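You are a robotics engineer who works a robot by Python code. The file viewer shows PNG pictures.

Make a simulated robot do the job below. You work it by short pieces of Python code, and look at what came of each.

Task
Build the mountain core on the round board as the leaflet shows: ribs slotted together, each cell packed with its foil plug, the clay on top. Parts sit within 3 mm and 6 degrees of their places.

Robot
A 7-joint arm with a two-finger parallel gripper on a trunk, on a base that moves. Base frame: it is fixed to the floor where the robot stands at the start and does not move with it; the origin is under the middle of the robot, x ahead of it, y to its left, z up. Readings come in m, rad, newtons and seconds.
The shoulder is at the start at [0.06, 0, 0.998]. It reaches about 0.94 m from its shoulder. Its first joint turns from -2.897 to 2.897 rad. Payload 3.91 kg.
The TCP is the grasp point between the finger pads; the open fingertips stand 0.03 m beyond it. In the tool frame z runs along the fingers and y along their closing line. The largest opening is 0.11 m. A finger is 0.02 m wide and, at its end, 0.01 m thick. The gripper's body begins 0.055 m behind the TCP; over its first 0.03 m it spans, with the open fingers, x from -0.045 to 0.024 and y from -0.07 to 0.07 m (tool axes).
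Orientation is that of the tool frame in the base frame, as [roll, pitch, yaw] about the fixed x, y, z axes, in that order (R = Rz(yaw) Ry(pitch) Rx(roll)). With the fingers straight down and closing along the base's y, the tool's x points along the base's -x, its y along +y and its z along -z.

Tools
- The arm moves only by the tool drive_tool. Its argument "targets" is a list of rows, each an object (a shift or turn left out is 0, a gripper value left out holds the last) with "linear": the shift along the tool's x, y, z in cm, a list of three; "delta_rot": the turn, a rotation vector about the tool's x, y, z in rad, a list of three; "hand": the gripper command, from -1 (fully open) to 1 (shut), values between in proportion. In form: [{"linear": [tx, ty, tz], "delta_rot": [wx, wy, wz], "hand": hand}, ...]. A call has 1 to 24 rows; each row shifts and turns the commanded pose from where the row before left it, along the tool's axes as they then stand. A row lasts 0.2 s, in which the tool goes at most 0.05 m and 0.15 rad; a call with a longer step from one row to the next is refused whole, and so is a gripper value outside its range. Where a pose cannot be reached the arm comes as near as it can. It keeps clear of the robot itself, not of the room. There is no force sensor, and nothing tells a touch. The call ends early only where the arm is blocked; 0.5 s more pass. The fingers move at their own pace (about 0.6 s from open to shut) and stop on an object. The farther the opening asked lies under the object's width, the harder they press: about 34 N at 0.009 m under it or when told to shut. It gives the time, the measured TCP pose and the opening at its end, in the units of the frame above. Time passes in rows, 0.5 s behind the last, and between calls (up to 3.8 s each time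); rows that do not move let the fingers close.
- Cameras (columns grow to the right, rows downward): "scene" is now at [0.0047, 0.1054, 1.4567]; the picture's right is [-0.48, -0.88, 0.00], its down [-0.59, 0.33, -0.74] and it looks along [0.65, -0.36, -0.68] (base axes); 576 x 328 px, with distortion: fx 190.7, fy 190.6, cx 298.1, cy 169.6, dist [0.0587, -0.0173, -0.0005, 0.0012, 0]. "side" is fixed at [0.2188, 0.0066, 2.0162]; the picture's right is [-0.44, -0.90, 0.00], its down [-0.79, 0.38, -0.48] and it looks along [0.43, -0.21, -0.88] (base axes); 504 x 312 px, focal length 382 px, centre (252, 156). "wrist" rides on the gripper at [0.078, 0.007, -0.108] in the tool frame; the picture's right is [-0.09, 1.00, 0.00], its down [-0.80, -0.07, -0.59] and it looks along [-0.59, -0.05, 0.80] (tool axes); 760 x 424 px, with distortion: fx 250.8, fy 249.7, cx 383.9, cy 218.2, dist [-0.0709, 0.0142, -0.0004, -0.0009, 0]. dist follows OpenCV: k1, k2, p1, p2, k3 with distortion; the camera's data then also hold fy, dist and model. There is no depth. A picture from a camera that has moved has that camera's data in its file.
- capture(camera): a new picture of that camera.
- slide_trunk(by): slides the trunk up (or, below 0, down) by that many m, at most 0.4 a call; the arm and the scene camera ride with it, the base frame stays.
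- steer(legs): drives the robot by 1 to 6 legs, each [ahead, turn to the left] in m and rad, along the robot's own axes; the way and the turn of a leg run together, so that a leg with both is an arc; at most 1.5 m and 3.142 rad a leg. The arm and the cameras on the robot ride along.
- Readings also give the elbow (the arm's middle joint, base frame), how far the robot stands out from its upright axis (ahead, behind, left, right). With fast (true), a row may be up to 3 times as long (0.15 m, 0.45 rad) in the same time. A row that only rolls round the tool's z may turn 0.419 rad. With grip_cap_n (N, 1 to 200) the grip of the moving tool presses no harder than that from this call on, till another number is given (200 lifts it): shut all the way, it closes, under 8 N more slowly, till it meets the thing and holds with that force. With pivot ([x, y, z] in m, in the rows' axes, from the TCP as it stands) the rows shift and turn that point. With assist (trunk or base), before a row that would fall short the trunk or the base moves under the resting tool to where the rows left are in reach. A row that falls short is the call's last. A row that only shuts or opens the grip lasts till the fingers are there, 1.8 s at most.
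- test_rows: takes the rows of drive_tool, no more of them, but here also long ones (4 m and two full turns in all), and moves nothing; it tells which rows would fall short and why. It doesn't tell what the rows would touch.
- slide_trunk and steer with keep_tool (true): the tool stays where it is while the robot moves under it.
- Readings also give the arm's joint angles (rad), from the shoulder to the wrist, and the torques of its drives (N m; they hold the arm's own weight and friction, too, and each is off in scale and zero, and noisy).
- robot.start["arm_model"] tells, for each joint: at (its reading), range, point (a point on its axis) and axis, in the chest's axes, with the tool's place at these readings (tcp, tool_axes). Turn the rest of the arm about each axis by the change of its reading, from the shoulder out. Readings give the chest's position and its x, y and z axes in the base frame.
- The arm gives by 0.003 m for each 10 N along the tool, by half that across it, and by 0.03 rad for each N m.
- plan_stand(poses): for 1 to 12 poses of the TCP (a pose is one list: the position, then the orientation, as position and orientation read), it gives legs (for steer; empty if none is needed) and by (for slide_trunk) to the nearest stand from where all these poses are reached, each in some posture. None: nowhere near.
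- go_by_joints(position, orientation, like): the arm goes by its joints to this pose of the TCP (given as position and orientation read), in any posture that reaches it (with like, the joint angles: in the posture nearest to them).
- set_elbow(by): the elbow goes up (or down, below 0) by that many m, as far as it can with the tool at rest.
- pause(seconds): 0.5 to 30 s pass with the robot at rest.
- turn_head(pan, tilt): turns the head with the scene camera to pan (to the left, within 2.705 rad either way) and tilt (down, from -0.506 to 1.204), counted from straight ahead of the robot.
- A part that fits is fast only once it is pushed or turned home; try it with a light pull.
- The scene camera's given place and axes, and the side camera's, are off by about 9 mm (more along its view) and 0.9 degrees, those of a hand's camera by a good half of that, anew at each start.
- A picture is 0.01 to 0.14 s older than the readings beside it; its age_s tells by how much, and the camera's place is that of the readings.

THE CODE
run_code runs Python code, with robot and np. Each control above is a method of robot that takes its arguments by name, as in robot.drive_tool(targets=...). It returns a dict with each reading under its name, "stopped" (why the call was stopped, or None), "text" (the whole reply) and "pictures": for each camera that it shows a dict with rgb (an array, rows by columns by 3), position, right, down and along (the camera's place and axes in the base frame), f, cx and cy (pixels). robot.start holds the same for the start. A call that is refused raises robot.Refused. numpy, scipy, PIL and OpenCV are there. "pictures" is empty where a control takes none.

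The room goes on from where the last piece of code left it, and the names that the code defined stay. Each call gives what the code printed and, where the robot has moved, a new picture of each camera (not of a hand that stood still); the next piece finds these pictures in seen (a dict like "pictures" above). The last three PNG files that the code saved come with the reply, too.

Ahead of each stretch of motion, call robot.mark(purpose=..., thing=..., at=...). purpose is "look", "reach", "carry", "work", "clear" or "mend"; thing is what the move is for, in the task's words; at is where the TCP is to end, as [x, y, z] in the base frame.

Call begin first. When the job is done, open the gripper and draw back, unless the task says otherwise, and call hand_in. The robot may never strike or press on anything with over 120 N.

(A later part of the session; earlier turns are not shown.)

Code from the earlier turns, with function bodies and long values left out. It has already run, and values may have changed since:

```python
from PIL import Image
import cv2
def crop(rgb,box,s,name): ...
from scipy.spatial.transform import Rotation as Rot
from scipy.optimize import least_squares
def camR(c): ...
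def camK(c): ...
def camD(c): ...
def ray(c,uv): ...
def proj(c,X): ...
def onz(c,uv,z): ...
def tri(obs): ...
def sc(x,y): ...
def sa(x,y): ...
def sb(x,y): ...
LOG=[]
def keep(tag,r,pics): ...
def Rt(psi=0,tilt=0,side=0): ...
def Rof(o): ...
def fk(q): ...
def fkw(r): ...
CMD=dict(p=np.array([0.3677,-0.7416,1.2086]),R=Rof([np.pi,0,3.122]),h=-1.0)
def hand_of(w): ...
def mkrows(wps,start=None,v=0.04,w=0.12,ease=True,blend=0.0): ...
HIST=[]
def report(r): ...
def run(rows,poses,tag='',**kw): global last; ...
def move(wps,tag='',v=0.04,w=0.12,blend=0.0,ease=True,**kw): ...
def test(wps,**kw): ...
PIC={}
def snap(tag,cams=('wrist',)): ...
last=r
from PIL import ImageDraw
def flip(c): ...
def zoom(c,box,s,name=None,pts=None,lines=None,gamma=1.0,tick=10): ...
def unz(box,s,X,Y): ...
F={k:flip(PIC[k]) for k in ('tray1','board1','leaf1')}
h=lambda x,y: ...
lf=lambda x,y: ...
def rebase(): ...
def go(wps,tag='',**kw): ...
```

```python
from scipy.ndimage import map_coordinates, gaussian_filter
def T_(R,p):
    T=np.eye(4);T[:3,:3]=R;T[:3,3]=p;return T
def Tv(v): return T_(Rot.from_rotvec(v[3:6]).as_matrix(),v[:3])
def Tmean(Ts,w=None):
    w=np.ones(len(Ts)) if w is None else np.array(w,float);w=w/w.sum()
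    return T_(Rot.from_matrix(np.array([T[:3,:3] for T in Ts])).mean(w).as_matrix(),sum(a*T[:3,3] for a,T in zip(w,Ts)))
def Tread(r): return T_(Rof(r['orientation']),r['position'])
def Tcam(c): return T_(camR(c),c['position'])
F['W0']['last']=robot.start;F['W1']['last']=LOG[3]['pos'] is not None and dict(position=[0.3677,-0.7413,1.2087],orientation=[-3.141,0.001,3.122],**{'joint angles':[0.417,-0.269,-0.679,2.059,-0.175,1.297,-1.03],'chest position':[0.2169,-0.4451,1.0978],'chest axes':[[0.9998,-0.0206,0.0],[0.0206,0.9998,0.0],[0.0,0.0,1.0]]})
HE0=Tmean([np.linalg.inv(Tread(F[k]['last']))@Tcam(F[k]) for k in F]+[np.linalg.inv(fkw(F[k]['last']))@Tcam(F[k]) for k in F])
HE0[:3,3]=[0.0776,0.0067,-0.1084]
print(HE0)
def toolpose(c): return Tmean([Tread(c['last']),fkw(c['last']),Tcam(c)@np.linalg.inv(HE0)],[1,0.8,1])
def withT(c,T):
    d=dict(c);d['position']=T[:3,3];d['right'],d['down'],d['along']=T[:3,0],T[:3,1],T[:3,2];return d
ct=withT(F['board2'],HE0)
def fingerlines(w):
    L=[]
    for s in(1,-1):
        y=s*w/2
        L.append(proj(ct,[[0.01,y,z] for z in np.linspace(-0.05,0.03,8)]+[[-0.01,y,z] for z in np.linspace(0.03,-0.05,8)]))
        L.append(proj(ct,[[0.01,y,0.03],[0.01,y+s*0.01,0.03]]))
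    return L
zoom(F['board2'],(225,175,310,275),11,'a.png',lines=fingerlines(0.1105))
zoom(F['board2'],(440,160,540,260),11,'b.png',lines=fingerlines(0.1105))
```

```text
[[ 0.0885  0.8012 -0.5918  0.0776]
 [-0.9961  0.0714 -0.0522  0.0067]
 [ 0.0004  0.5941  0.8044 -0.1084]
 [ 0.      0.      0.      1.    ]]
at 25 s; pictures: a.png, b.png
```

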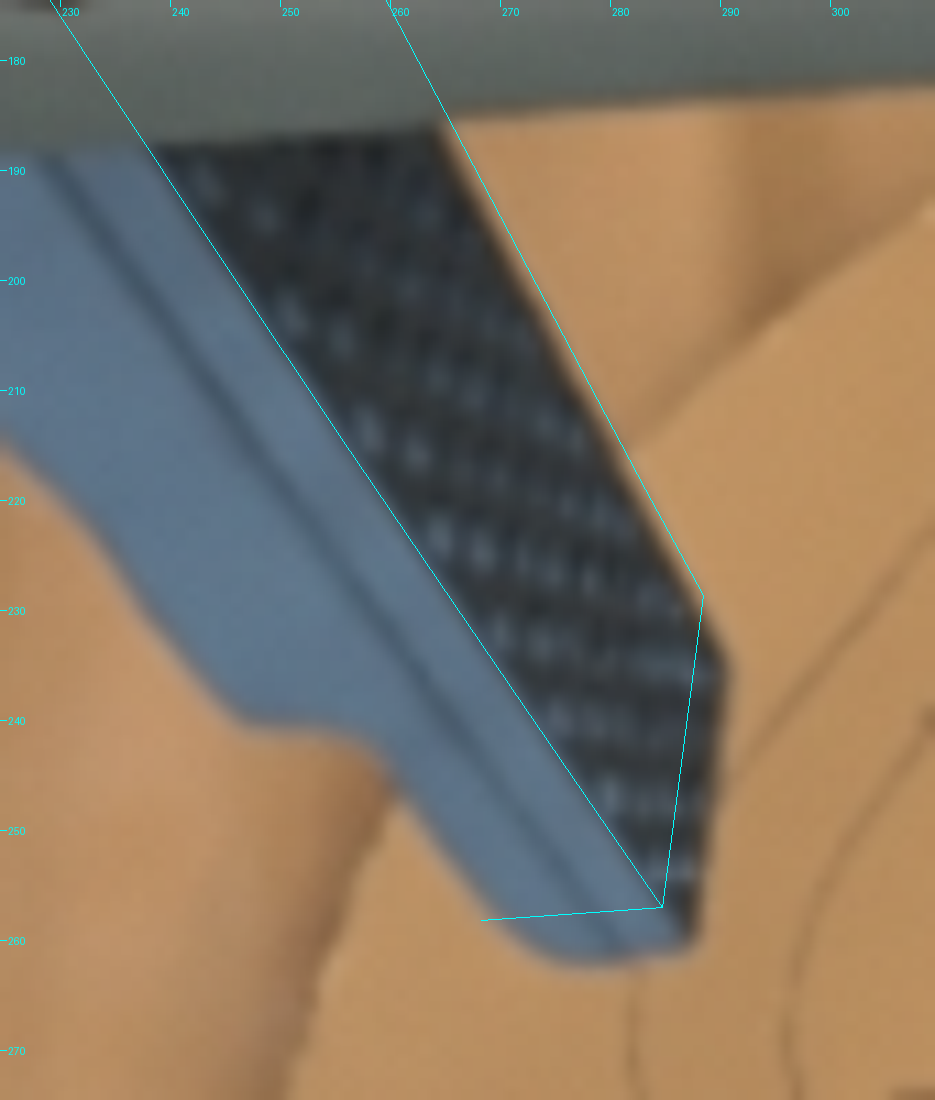

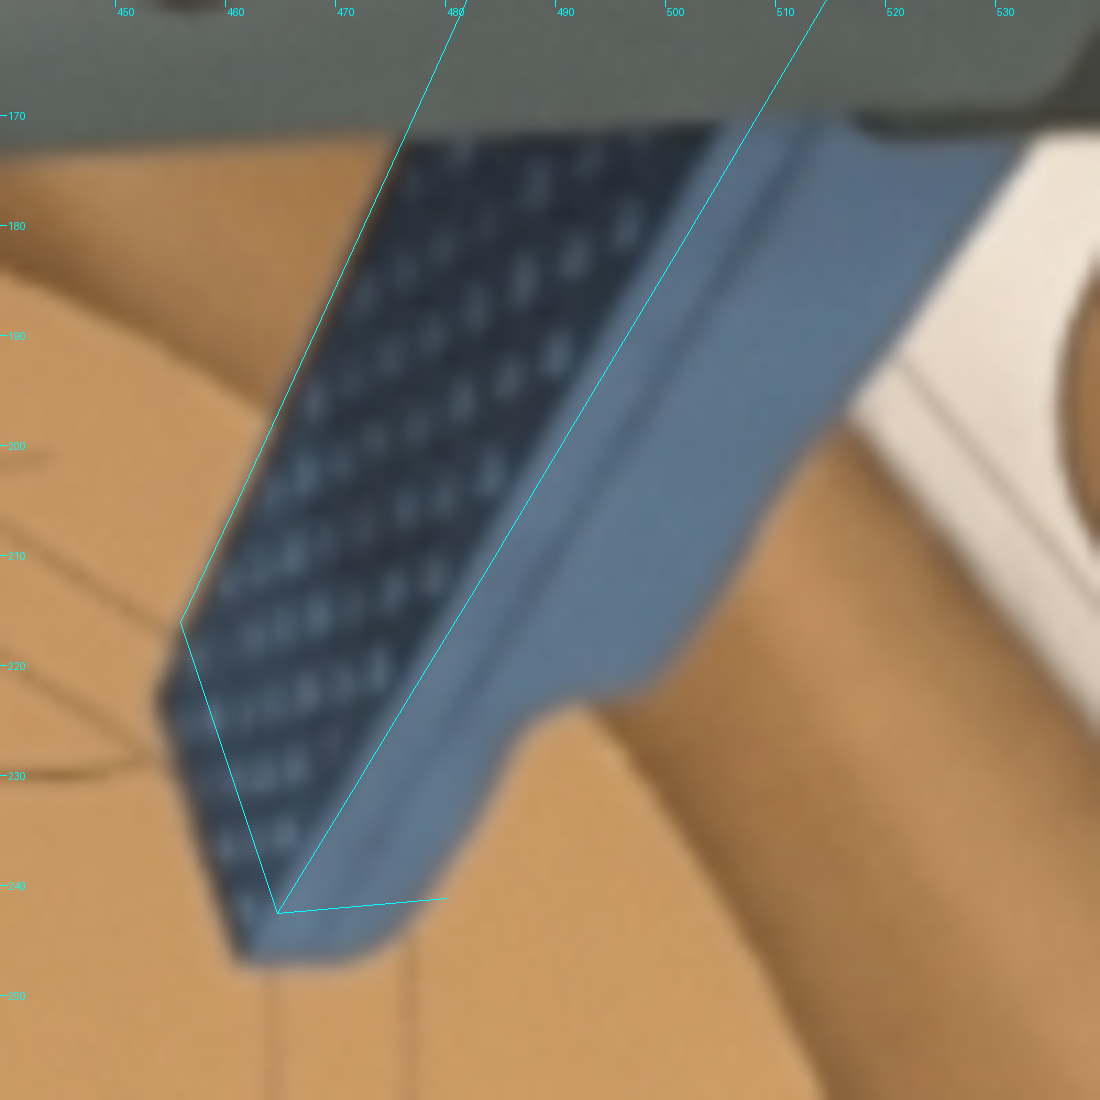

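```python
def gray(c): return c['rgb'].astype(float)@[0.35,0.5,0.15]
def undist(c,uv): return cv2.undistortPointsIter(np.array(uv,float).reshape(-1,1,2),camK(c),camD(c),None,None,(3,100,1e-10))[:,0]
def redist(c,xy):
    d=dict(c);d['position']=np.zeros(3);d['right'],d['down'],d['along']=np.eye(3);return proj(d,np.c_[xy,np.ones(len(xy))])
def ridge(g,p,n,R=2.5):
    t=np.array([-n[1],n[0]]);s=np.arange(-R-2,R+2.01,0.1)
    prof=np.mean([map_coordinates(g,[p[1]+s*n[1]+a*t[1],p[0]+s*n[0]+a*t[0]],order=3,mode='nearest') for a in(-1.5,-.5,.5,1.5)],0)
    sc_=(np.roll(prof,20)+np.roll(prof,-20))/2-prof;sc_[:20]=-1e9;sc_[-20:]=-1e9
    i=np.argmax(sc_);return p+s[i]*n,sc_[i],prof[i]
def gridpts(c,init,segs=None,R=2.0):
    g=gaussian_filter(gray(c),0.5)
    H,_=cv2.findHomography(np.array([a for a,b in init],float),undist(c,[b for a,b in init]))
    f=lambda ji: redist(c,cv2.perspectiveTransform(np.array(ji,float).reshape(-1,1,2),H)[:,0])
    out=[]
    for ax,vals,rng in((0,(-1,0,1),np.arange(-1.8,1.9,0.2)),(1,(-2,-1,0,1,2),np.arange(-1.4,1.5,0.2))):
        for v in vals:
            for t in rng:
                if abs(t-round(t))<0.1: continue
                a=[v,t] if ax==0 else [t,v];b=[v,t+.01] if ax==0 else [t+.01,v]
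                p,q=f([a,b]);d=(q-p)/np.linalg.norm(q-p);n=np.array([-d[1],d[0]])
                if not(4<p[0]<755 and 4<p[1]<419): continue
                pp,s,val=ridge(g,p,n,R)
                if s>3 and val>80: out.append((ax,v,pp))
    return out
b2=lambda x,y:unz((130,130),3,x,y)
GP={}
GP['board2']=gridpts(F['board2'],[((-1,-2),b2(652,698)),((0,-2),b2(797,686)),((1,-2),b2(941,671)),((-1,2),b2(645,236)),((0,2),b2(745,229)),((1,2),b2(846,222))])
GP['board1']=gridpts(F['board1'],[((-1,-2),h(841,643)),((0,-2),h(850,573)),((1,-2),h(860,510)),((-1,2),h(558,577)),((0,2),h(586,513)),((1,2),h(611,456))])
w1=lambda x,y:unz((0,40),5,x,y)
print({k:len(v) for k,v in GP.items()})
zoom(F['board1'],(230,170,490,390),5,'a.png',pts=[p for _,_,p in GP['board1']])
zoom(F['board2'],(270,170,510,424),4,'b.png',pts=[p for _,_,p in GP['board2']])
zoom(F['tray1'],(0,270,100,424),7,'c.png')
```

```text
{'board2': 108, 'board1': 108}
at 25 s; pictures: a.png, b.png, c.png
```

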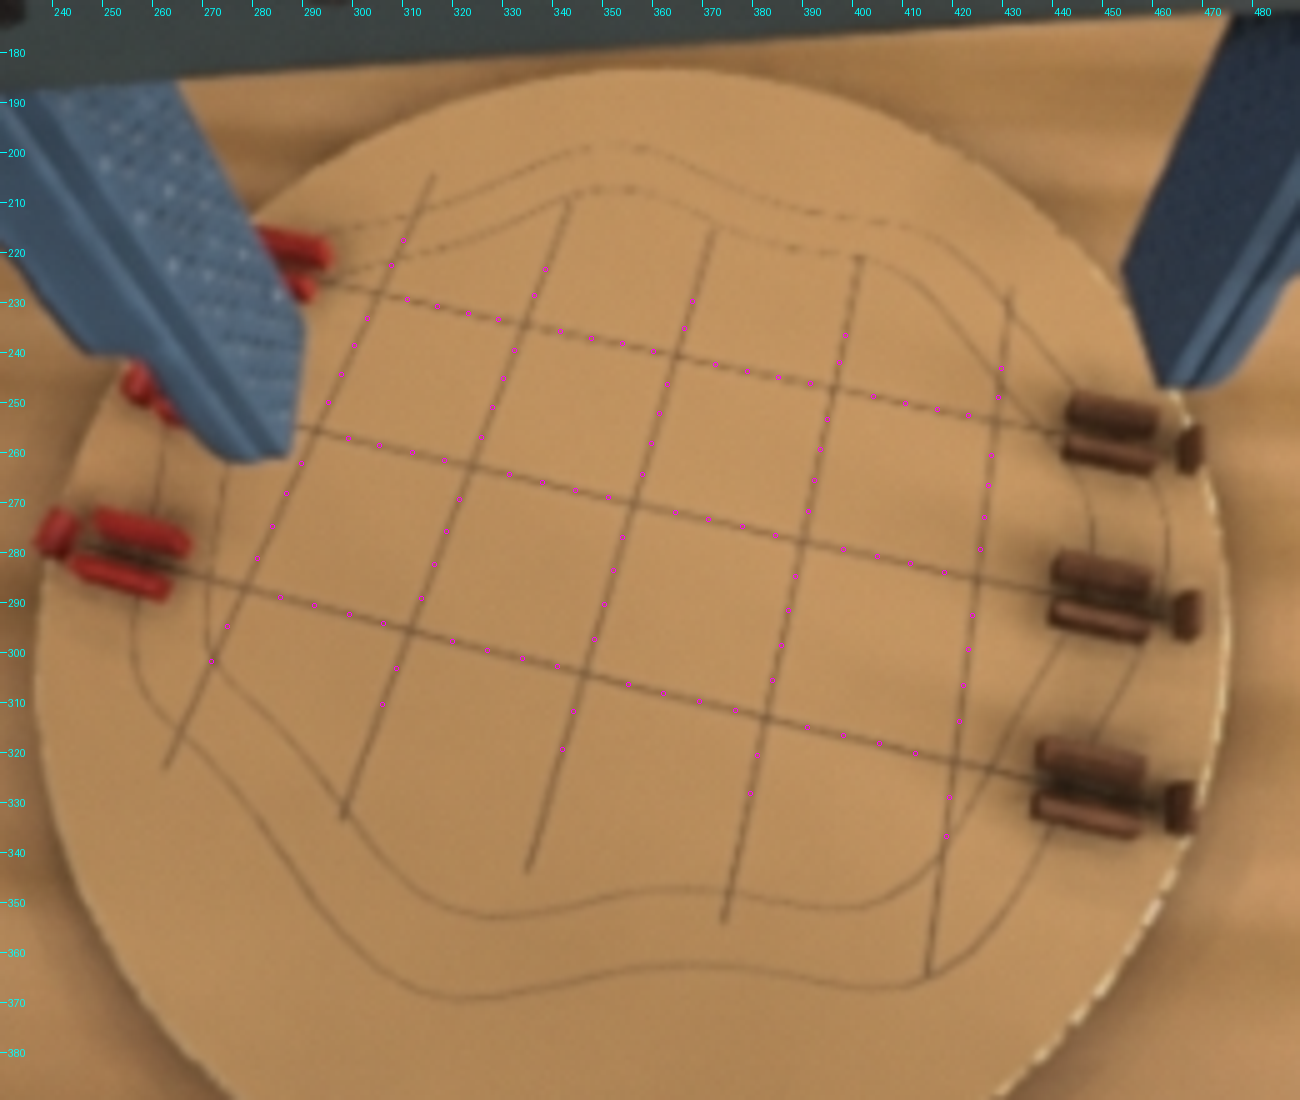

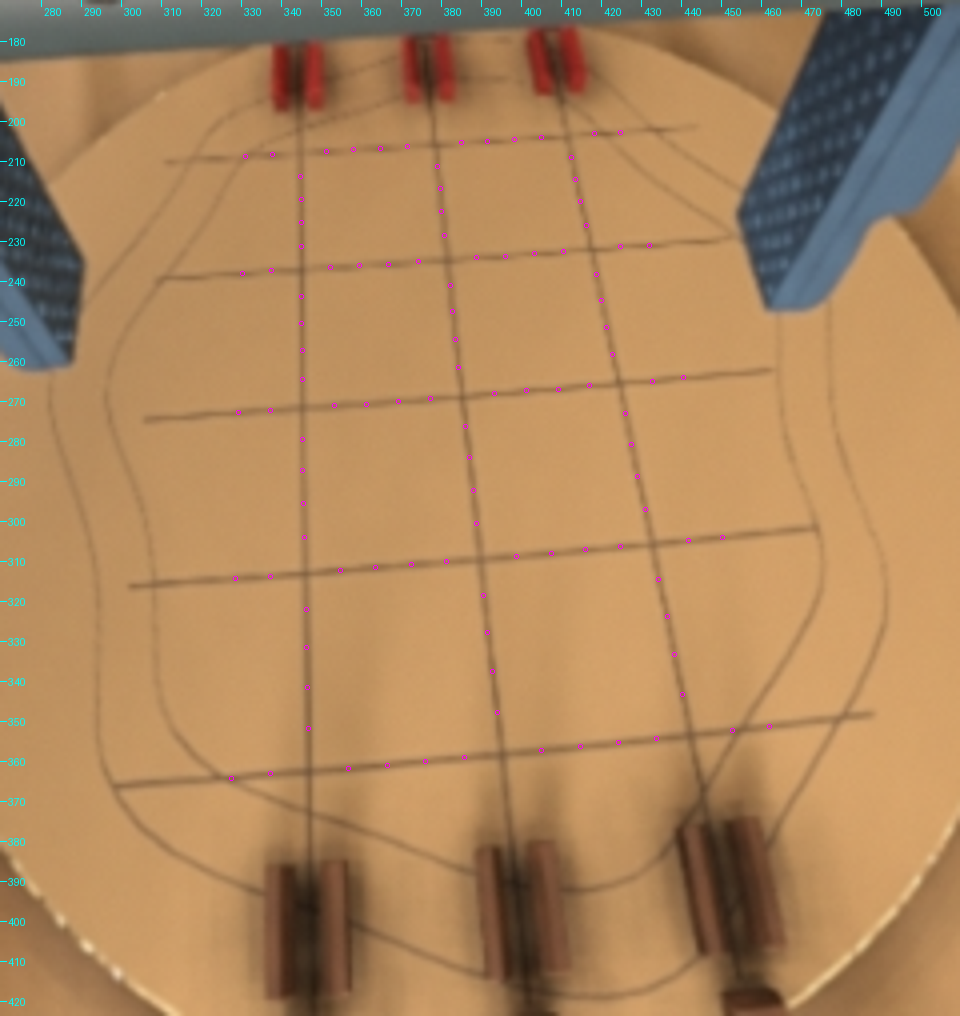

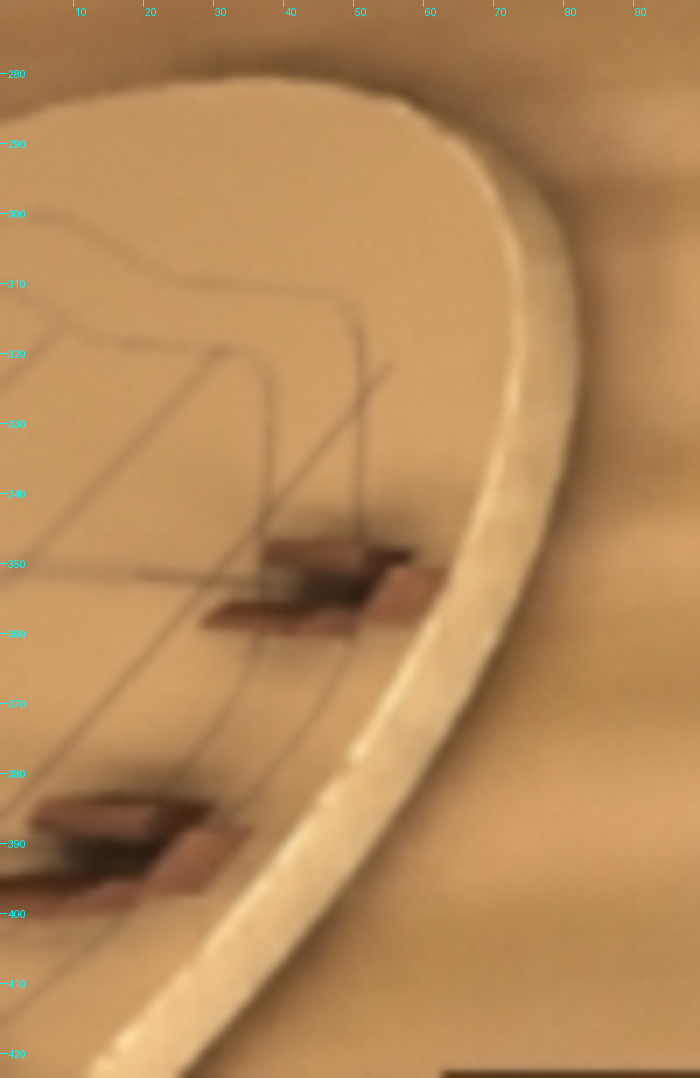

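```python
def rectify(c,o,ex,ey,W,H,res):
    u,v=np.meshgrid(np.arange(W),np.arange(H))
    X=o+np.outer(u.ravel()*res,ex)+np.outer(v.ravel()*res,ey)
    Y=(X-np.array(c['position']))@camR(c)
    uv=proj(c,X);bad=(Y[:,2]<0.01)|(np.hypot(Y[:,0],Y[:,1])>2.4*Y[:,2]);uv[bad]=-10
    uv=uv.reshape(H,W,2).astype(np.float32)
    return cv2.remap(c['rgb'],uv[...,0],uv[...,1],cv2.INTER_CUBIC),uv
ey=-np.array([0.5,0,0.866]);ex=np.array([0.02,-1,0]);ex/=np.linalg.norm(ex);o=np.array([0.872,0.39,0.79])-0.31*ey
RL={k:rectify(F[k],o,ex,ey,560,400,0.0008) for k in('leaf1','leaf2','board2','tray1','W1')}
sift=cv2.SIFT_create(contrastThreshold=0.03)
KP={k:sift.detectAndCompute(cv2.cvtColor(v[0],cv2.COLOR_RGB2GRAY),None) for k,v in RL.items()}
TR=[]
import itertools
for a,b in itertools.combinations(RL,2):
    m=cv2.BFMatcher().knnMatch(KP[a][1],KP[b][1],k=2)
    g=[(KP[a][0][x.queryIdx].pt,KP[b][0][x.trainIdx].pt) for x,y in m if x.distance<0.75*y.distance]
    g=[x for x in g if np.linalg.norm(np.subtract(*x))<30]
    if len(g)<8: print(a,b,len(g),'few');continue
    H,mk=cv2.findHomography(np.array([x[0] for x in g]),np.array([x[1] for x in g]),cv2.RANSAC,0.8)
    g=[x for x,k in zip(g,mk.ravel()) if k];print(a,b,len(g))
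    if len(g)<8: continue
    for pa,pb in [g[i] for i in np.random.RandomState(0).permutation(len(g))[:25]]:
        TR.append([(k,np.array([map_coordinates(RL[k][1][...,i],[[p[1]-.25],[p[0]-.25]],order=1)[0] for i in(0,1)],float)) for k,p in((a,pa),(b,pb))])
FING=[((1,1),(287.8,261.5)),((-1,1),(291.2,234.5)),((1,-1),(461,247.6)),((-1,-1),(453.4,223))]
FEDGE=[((1,1),(238.8,188)),((-1,1),(264.2,185.5)),((-1,-1),(476,172)),((1,-1),(505,171))]
TR.append([('tray1',np.array(unz((0,270),7,205,585))),('board1',np.array(unz((230,170),5,1000,421))),('board2',np.array(unz((270,170),4,689,736)))][:0] or TR[0])
def rays(c,T,uv):
    xy=undist(c,uv);return T[:3,3],np.c_[xy,np.ones(len(xy))]@T[:3,:3].T
def bundle(GP,TR,sp=0.0004,sr=0.001,fw=1.0,verbose=True,x0=None):
    keys=sorted(set(GP)|{k for t in TR for k,_ in t});TP={k:toolpose(F[k]) for k in keys}
    gx={k:(np.array([a for a,_,_ in v]),np.array([b for _,b,_ in v]),np.c_[undist(F[k],[p for _,_,p in v]),np.ones(len(v))]) for k,v in GP.items()}
    tx=[[(k,np.r_[undist(F[k],[p])[0],1]) for k,p in t] for t in TR]
    def res(x,parts=False):
        HE=HE0@Tv(x[:6]);bx,by,bz,yaw,pa,pb=x[6:12];fx,fz,fy=x[12:15]
        Tc={k:TP[k]@Tv(x[15+6*i:21+6*i])@HE for i,k in enumerate(keys)}
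        Rb=Rot.from_euler('z',yaw).as_matrix();out={}
        for k,(ax,v,d) in gx.items():
            o=Tc[k][:3,3];D=d@Tc[k][:3,:3].T;lam=(bz-o[2])/D[:,2];X=(o+D*lam[:,None]-[bx,by,bz])@Rb
            out[k]=np.where(ax==0,X[:,0]-v*pa,X[:,1]-v*pb)/lam*250/0.3
        rr=[]
        for t in tx:
            A=np.zeros((3,3));b=np.zeros(3)
            for k,d in t:
                D=Tc[k][:3,:3]@d;D=D/np.linalg.norm(D);M=np.eye(3)-np.outer(D,D);A+=M;b+=M@Tc[k][:3,3]
            X=np.linalg.solve(A,b)
            for k,d in t:
                Y=Tc[k][:3,:3].T@(X-Tc[k][:3,3]);rr+=list((Y[:2]/Y[2]-d[:2])*250/0.5)
        out['tr']=np.array(rr)
        ct=withT(F['board2'],HE)
        out['fing']=np.concatenate([proj(ct,[s[0]*fx,s[1]*fy,fz])[0]-p for s,p in FING])/0.5*fw
        e=[]
        for s,p in FEDGE:
            q=proj(ct,[[s[0]*fx,s[1]*fy,z] for z in np.linspace(-0.03,0.01,21)]);i=np.argmin(abs(q[:-1,1]-p[1]));d=q[i+1]-q[i];d/=np.linalg.norm(d);e.append((d[0]*(p[1]-q[i,1])-d[1]*(p[0]-q[i,0]))/0.8*fw)
        out['edge']=np.array(e)
        out['prior']=np.r_[x[:3]/0.004,x[3:6]/0.007,(fx-0.0095)/0.001,(fz-0.03)/0.001,(fy-0.0552)/0.0005,(x[15:].reshape(-1,6)/np.r_[[sp]*3,[sr]*3]).ravel()]
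        return out if parts else np.concatenate(list(out.values()))
    x=np.r_[np.zeros(6),0.665,0.03,0.80,-0.16,0.04,0.04,0.01,0.03,0.0552,np.zeros(6*len(keys))]
    if x0 is not None: x[:15]=x0[:15]
    s=least_squares(res,x,x_scale=0.001,loss='soft_l1',f_scale=2)
    sd=np.sqrt(np.diag(np.linalg.inv(s.jac.T@s.jac)));x=s.x
    if verbose:
        print('HE',x[:3]*1e3,np.degrees(x[3:6]),'sd',sd[:3]*1e3,np.degrees(sd[3:6]));print('board',x[6:12],'sd',sd[6:12]*1e3,'fing',x[12:15])
        for k,v in res(x,True).items(): print(' ',k,len(v),round(float(np.sqrt(np.mean(v**2))),2),end=';')
        print()
        for i,k in enumerate(keys): print('  ',k,np.round(x[15+6*i:18+6*i]*1e3,2),np.round(np.degrees(x[18+6*i:21+6*i]),3))
    return x,{k:TP[k]@Tv(x[15+6*i:21+6*i]) for i,k in enumerate(keys)}
xa,_=bundle(GP,TR,fw=0.0)
xb,TPS=bundle(GP,TR)
HE=HE0@Tv(xb[:6]);print(HE)
```

```text
leaf1 leaf2 218
leaf1 board2 158
leaf1 tray1 23
leaf1 W1 8
leaf2 board2 67
leaf2 tray1 6
leaf2 W1 5
board2 tray1 19
board2 W1 7
tray1 W1 7 few
HE [ 1.1215 -2.7357 -7.4167] [ 0.4951 -0.2511  0.0486] sd [0.5557 0.947  0.6409] [0.0908 0.0631 0.059 ]
board [ 0.6657  0.0233  0.8166 -0.1702  0.0415  0.0415] sd [0.557  0.5586 2.1419 1.4221 0.2652 0.2624] fing [0.0095 0.03   0.0552]
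  board2 108 0.38;  board1 108 0.26;  tr 504 0.18;  fing 8 0.0;  edge 4 0.0;  prior 45 0.49;
   W1 [-0.03 -0.03  0.04] [0.01  0.005 0.025]
   board1 [-0.13  0.17  0.12] [-0.012 -0.018  0.001]
   board2 [ 0.1  -0.17  0.06] [-0.014 -0.003 -0.003]
   leaf1 [-0.17  0.35 -0.38] [-0.025 -0.002 -0.022]
   leaf2 [ 0.14 -0.33  0.05] [0.021 0.002 0.025]
   tray1 [ 0.1  -0.    0.02] [ 0.015  0.009 -0.028]
HE [ 1.0487 -3.2342 -7.4909] [ 0.4926 -0.2661  0.0307] sd [0.2171 0.5358 0.5409] [0.0855 0.0592 0.0517]
board [ 0.6657  0.0234  0.8175 -0.1699  0.0414  0.0414] sd [0.4816 0.4934 1.6367 1.3436 0.2374 0.2348] fing [0.0097 0.0299 0.0557]
  board2 108 0.38;  board1 108 0.26;  tr 504 0.18;  fing 8 0.46;  edge 4 0.32;  prior 45 0.52;
   W1 [-0.04 -0.03  0.04] [0.009 0.003 0.026]
   board1 [-0.07  0.14  0.15] [-0.01  -0.015  0.006]
   board2 [ 0.2  -0.29  0.01] [-0.008 -0.004  0.008]
   leaf1 [-0.11  0.43 -0.33] [-0.029  0.    -0.02 ]
   leaf2 [ 0.11 -0.25  0.04] [0.02  0.001 0.024]
   tray1 [ 0.13  0.03 -0.  ] [ 0.008  0.008 -0.036]
[[ 0.0862  0.7961 -0.599   0.0795]
 [-0.9963  0.0716 -0.0482  0.0058]
 [ 0.0045  0.601   0.7993 -0.1163]
 [ 0.      0.      0.      1.    ]]
at 25 s; pictures: none, as the robot has not moved
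```

```python
def cam(k): return withT(F[k],(TPS[k] if k in TPS else toolpose(F[k]))@HE)
BX=xb[6:12].copy()
def BT(): return T_(Rot.from_euler('z',BX[3]).as_matrix(),BX[:3])
def xf(T,X): return np.array(X,float)@T[:3,:3].T+T[:3,3]
zoom(F['tray1'],(245,215,470,335),7,'a.png')
zoom(F['board1'],(580,80,760,290),6,'b.png')
zoom(F['tray1'],(240,270,520,424),5,'c.png',gamma=0.7)
```

```text
at 25 s; pictures: a.png, b.png, c.png
```

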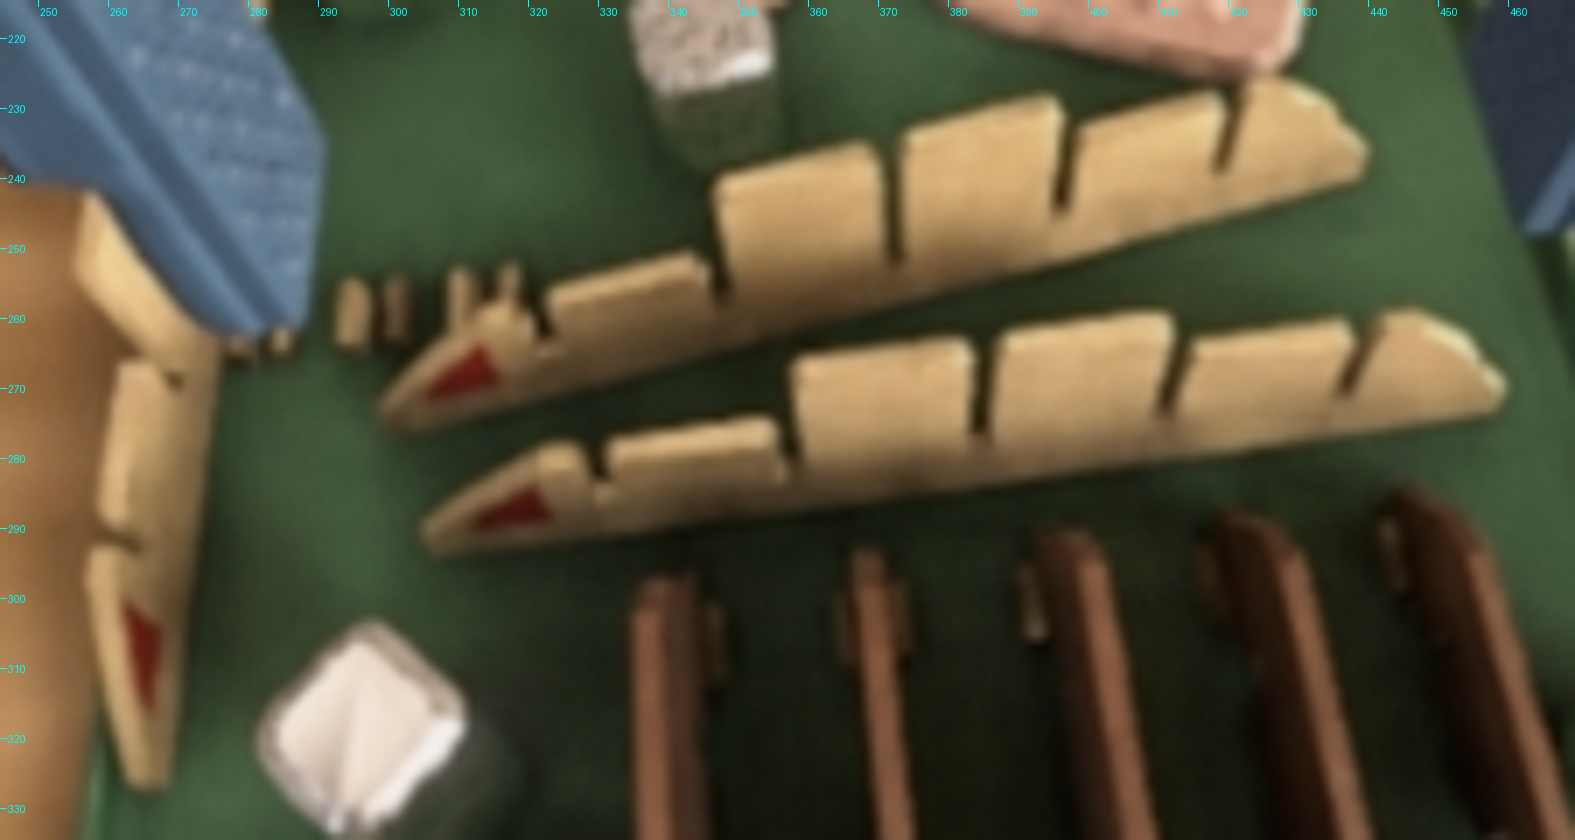

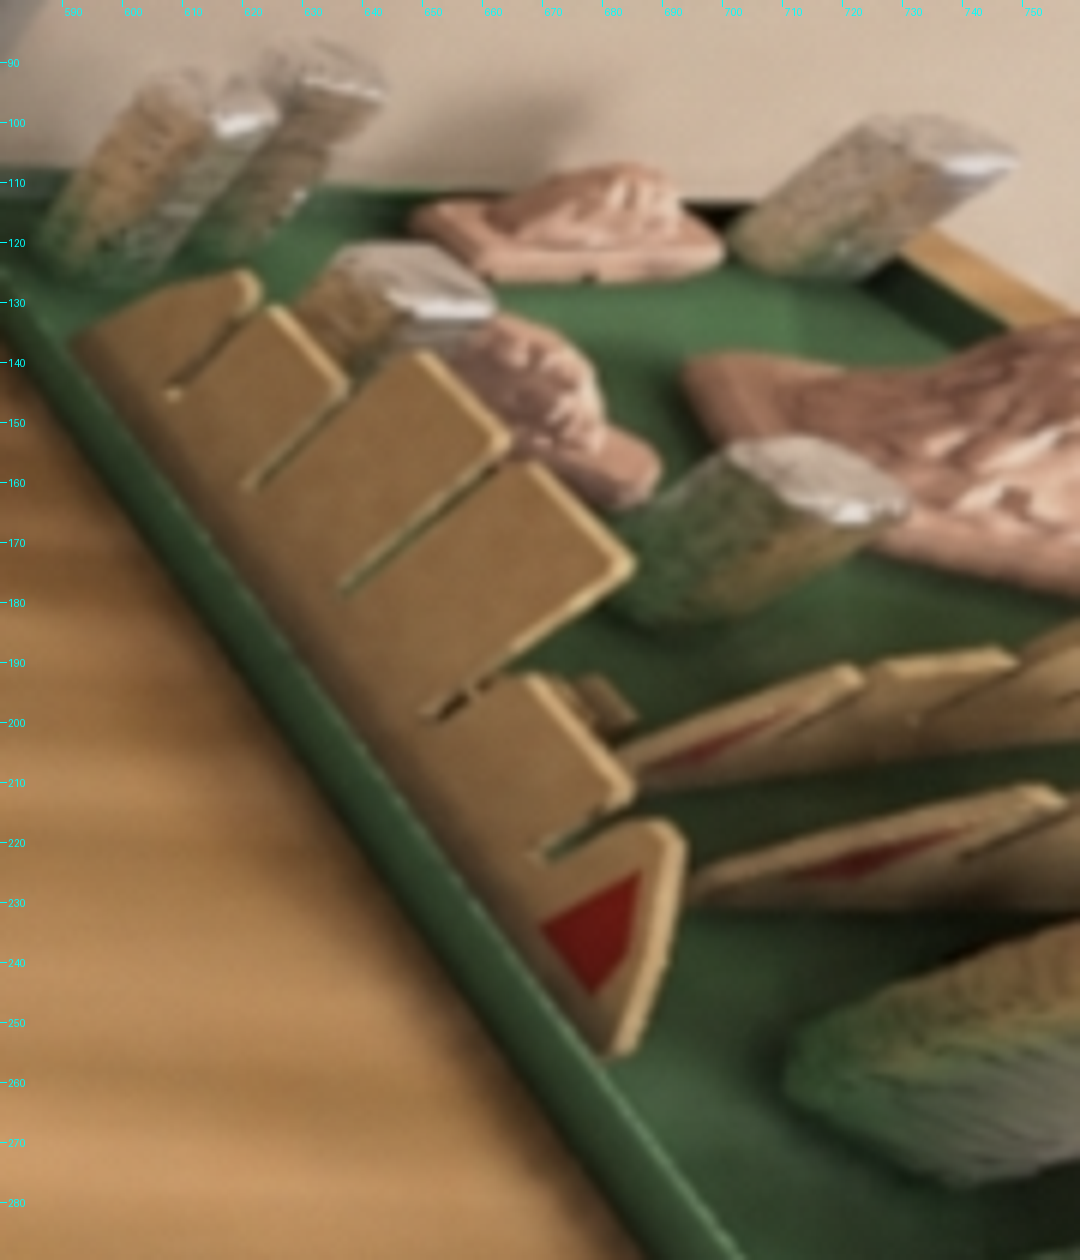

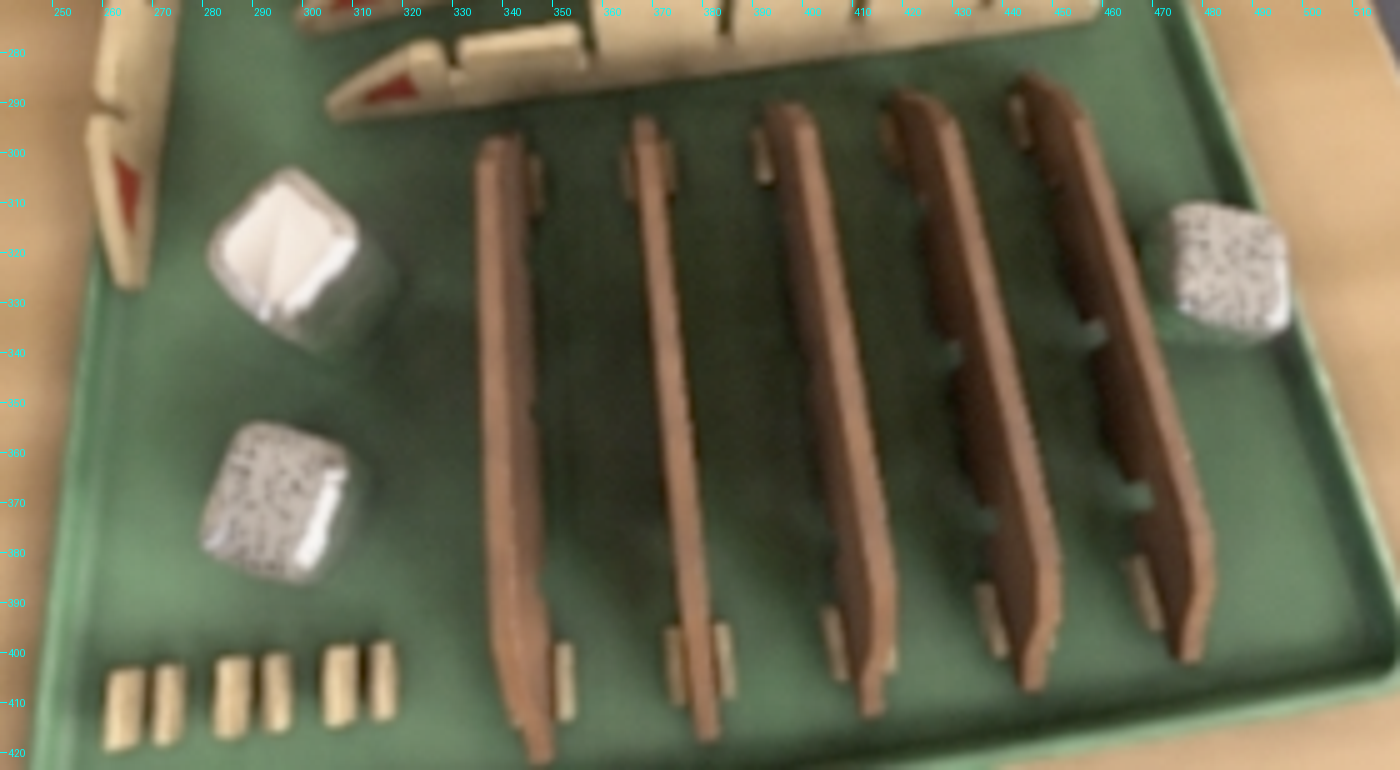

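```python
ta=lambda x,y:unz((245,215),7,x,y);bb=lambda x,y:unz((580,80),6,x,y);tc=lambda x,y:unz((240,270),5,x,y)
c1,c2=cam('tray1'),cam('board1')
for n,a,b in [('A red tri1',ta(126,603),bb(641,869)),('A red tri2',ta(160,628),bb(540,929)),('A red tri3',ta(150,712),bb(592,996)),('A tip',ta(145,785),bb(625,1052)),('A low top',ta(128,366),bb(535,676)),('A low top2',ta(106,513),bb(630,792)),('A top3',ta(95,552),bb(662,821)),
 ('B top',ta(515,306),bb(845,668)),('B low1',ta(550,292),bb(880,665)),('B low2',ta(697,256),bb(1003,652)),('C top',ta(572,446),bb(1042,790)),('C tip',ta(425,530),bb(690,885))]:
    print(n,*tri([(c1,a),(c2,b)]))
for z in (0.805,0.81):
  print([onz(c1,ta(*p),z) for p in [(390,435),(1362,180),(432,556),(1497,410)]])
for z in (0.88,0.89):
  print([onz(c1,ta(*p),z) for p in [(716,183),(888,140),(1060,98),(792,360),(985,337),(1172,315)]])
```

```text
A red tri1 [ 0.7396 -0.4156  0.8404] [0.43, 0.49]
A red tri2 [ 0.7395 -0.4146  0.8165] [0.56, 0.64]
A red tri3 [ 0.7215 -0.4151  0.8166] [0.49, 0.57]
A tip [ 0.7075 -0.4153  0.8148] [0.0, 0.0]
A low top [ 0.7882 -0.4123  0.8513] [0.19, 0.21]
A low top2 [ 0.7548 -0.4128  0.8506] [0.3, 0.33]
A top3 [ 0.746  -0.4125  0.8519] [0.33, 0.38]
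B top [ 0.7974 -0.4979  0.8492] [0.1, 0.11]
B low1 [ 0.799  -0.5062  0.8501] [0.36, 0.4]
B low2 [ 0.8051 -0.5397  0.8503] [0.36, 0.4]
C top [ 0.7623 -0.5118  0.8495] [0.42, 0.5]
C tip [ 0.7589 -0.4716  0.8108] [0.85, 0.97]
[array([ 0.7866, -0.4596,  0.805 ]), array([ 0.8348, -0.7115,  0.805 ]), array([ 0.756 , -0.4718,  0.805 ]), array([ 0.7686, -0.7295,  0.805 ])]
[array([ 0.7846, -0.461 ,  0.81  ]), array([ 0.8322, -0.7098,  0.81  ]), array([ 0.7543, -0.4731,  0.81  ]), array([ 0.7668, -0.7276,  0.81  ])]
[array([ 0.8079, -0.5467,  0.88  ]), array([ 0.8153, -0.5847,  0.88  ]), array([ 0.8226, -0.6238,  0.88  ]), array([ 0.7656, -0.5611,  0.88  ]), array([ 0.7671, -0.6007,  0.88  ]), array([ 0.7684, -0.6396,  0.88  ])]
[array([ 0.8023, -0.5475,  0.89  ]), array([ 0.8095, -0.5844,  0.89  ]), array([ 0.8166, -0.6223,  0.89  ]), array([ 0.7613, -0.5615,  0.89  ]), array([ 0.7627, -0.5998,  0.89  ]), array([ 0.764 , -0.6376,  0.89  ])]
at 25 s; pictures: none, as the robot has not moved
```

```python
def rectview(c,o,ex,ey,xr,yr,res=0.0002,name=None,gamma=1.0,lines=None,tick=10):
    """metric view of a plane: x right along ex, y up along ey (mm ticks)"""
    ex=np.array(ex,float);ey=np.array(ey,float)
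    W=int((xr[1]-xr[0])/res);H=int((yr[1]-yr[0])/res)
    im,_=rectify(c,np.array(o)+ex*xr[0]+ey*yr[1],ex,-ey,W,H,res)
    if gamma!=1: im=(255*(im/255.)**gamma).astype(np.uint8)
    im=Image.fromarray(im);d=ImageDraw.Draw(im,'RGBA')
    for x in range(int(np.ceil(xr[0]*1e3/tick))*tick,int(xr[1]*1e3)+1,tick):
        X=(x/1e3-xr[0])/res;d.line([(X,0),(X,H)],fill=(0,255,255,50 if x else 130));d.text((X+2,2),str(x),fill=(0,255,255))
    for y in range(int(np.ceil(yr[0]*1e3/tick))*tick,int(yr[1]*1e3)+1,tick):
        Y=(yr[1]-y/1e3)/res;d.line([(0,Y),(W,Y)],fill=(0,255,255,50 if y else 130));d.text((2,Y-10),str(y),fill=(0,255,255))
    if lines is not None:
        for L in lines: d.line([((p[0]-xr[0])/res,(yr[1]-p[1])/res) for p in L],fill=(255,0,255,255))
    if name: im.save(name)
    return im
def dirv(a): return np.array([np.cos(a),np.sin(a),0.])
EZ=np.array([0,0,1.])
rectview(c2,[0.8335,-0.4095,0.805],-dirv(0.025),EZ,(-0.14,0.14),(-0.01,0.1),name='a.png')
rectview(c1,[0.8125,-0.5855,0.805],dirv(np.pi/2+0.19),EZ,(-0.14,0.14),(-0.01,0.1),name='b.png')
rectview(c1,[0.7635,-0.6005,0.805],dirv(np.pi/2+0.045),EZ,(-0.14,0.14),(-0.01,0.1),name='c.png')
```

```text
at 25 s; pictures: a.png, b.png, c.png
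```

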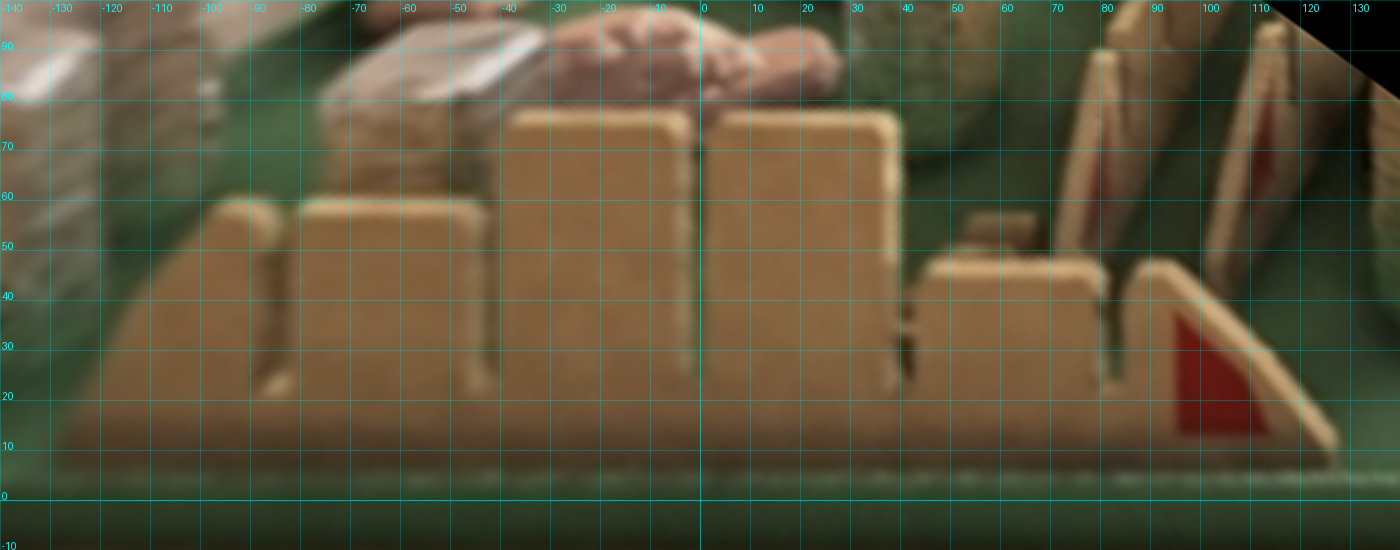

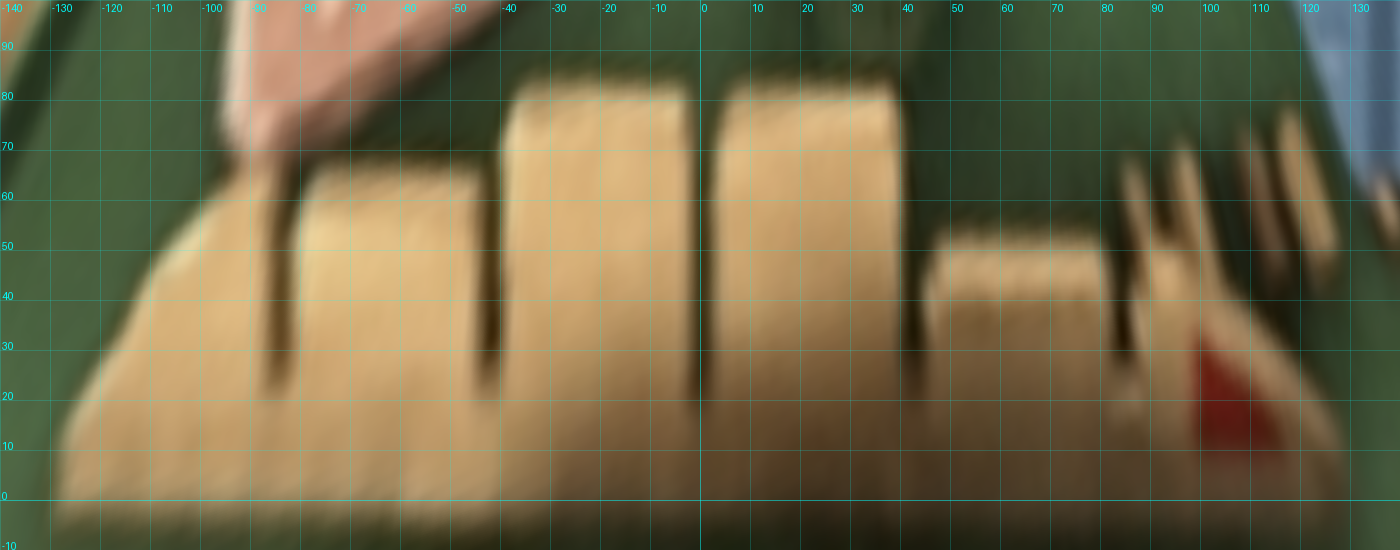

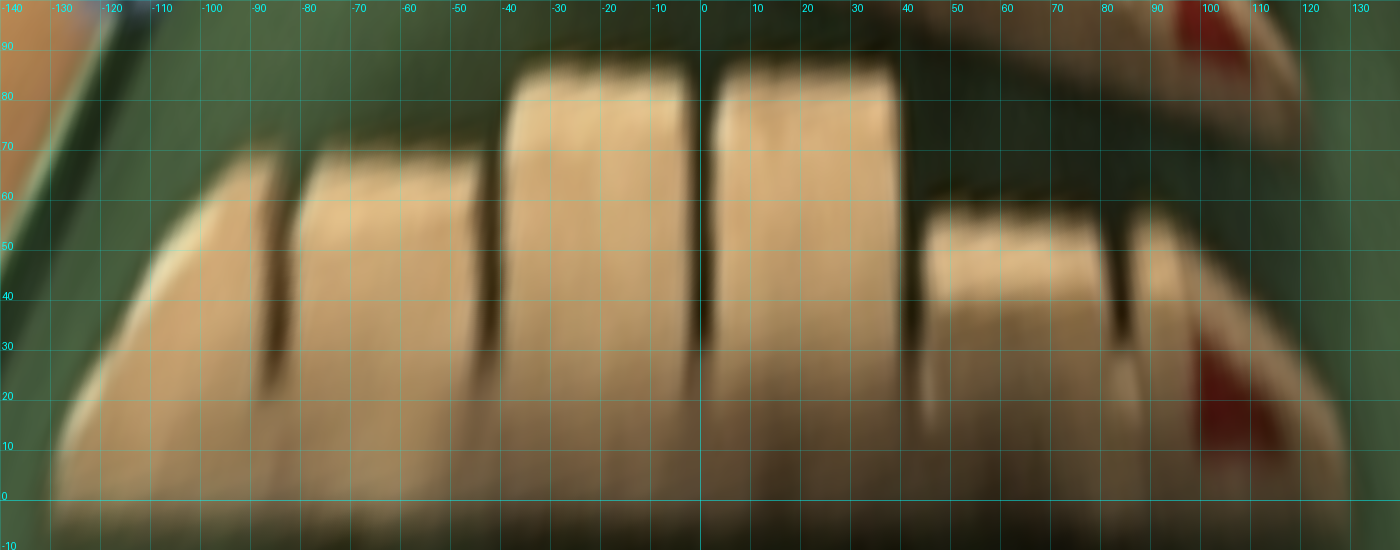

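```python
robot.mark(purpose='reach',thing='first long rib',at=[0.7635,-0.6005,0.881])
go([([0.72,-0.35,0.965],Rt(1.55),hand_of(0.04)),([0.7635,-0.6005,0.945],Rt(1.616),hand_of(0.028))],'hoverC',v=0.047,blend=2)
F['hC']=flip(snap('hC'))
zoom(F['hC'],(130,130,630,424),3,'a.png',tick=50)
```

```text
t 28.3 pos [ 0.7613 -0.6005  0.9461] meas-cmd mm [-2.2  0.   1.1] fk-cmd [-2.5 -0.8  1.8] rot deg [-0.13  0.43 -0.08] w 0.0281 stop None
   q [0.675, 0.67, 0.52, 1.806, -0.454, 0.791, -1.557] tau [0.44, -14.55, 2.39, -4.72, 0.04, 0.11, -0.05] elbow [0.4909, -0.5982, 1.3771]
at 28 s; pictures: scene, wrist, side, a.png
```

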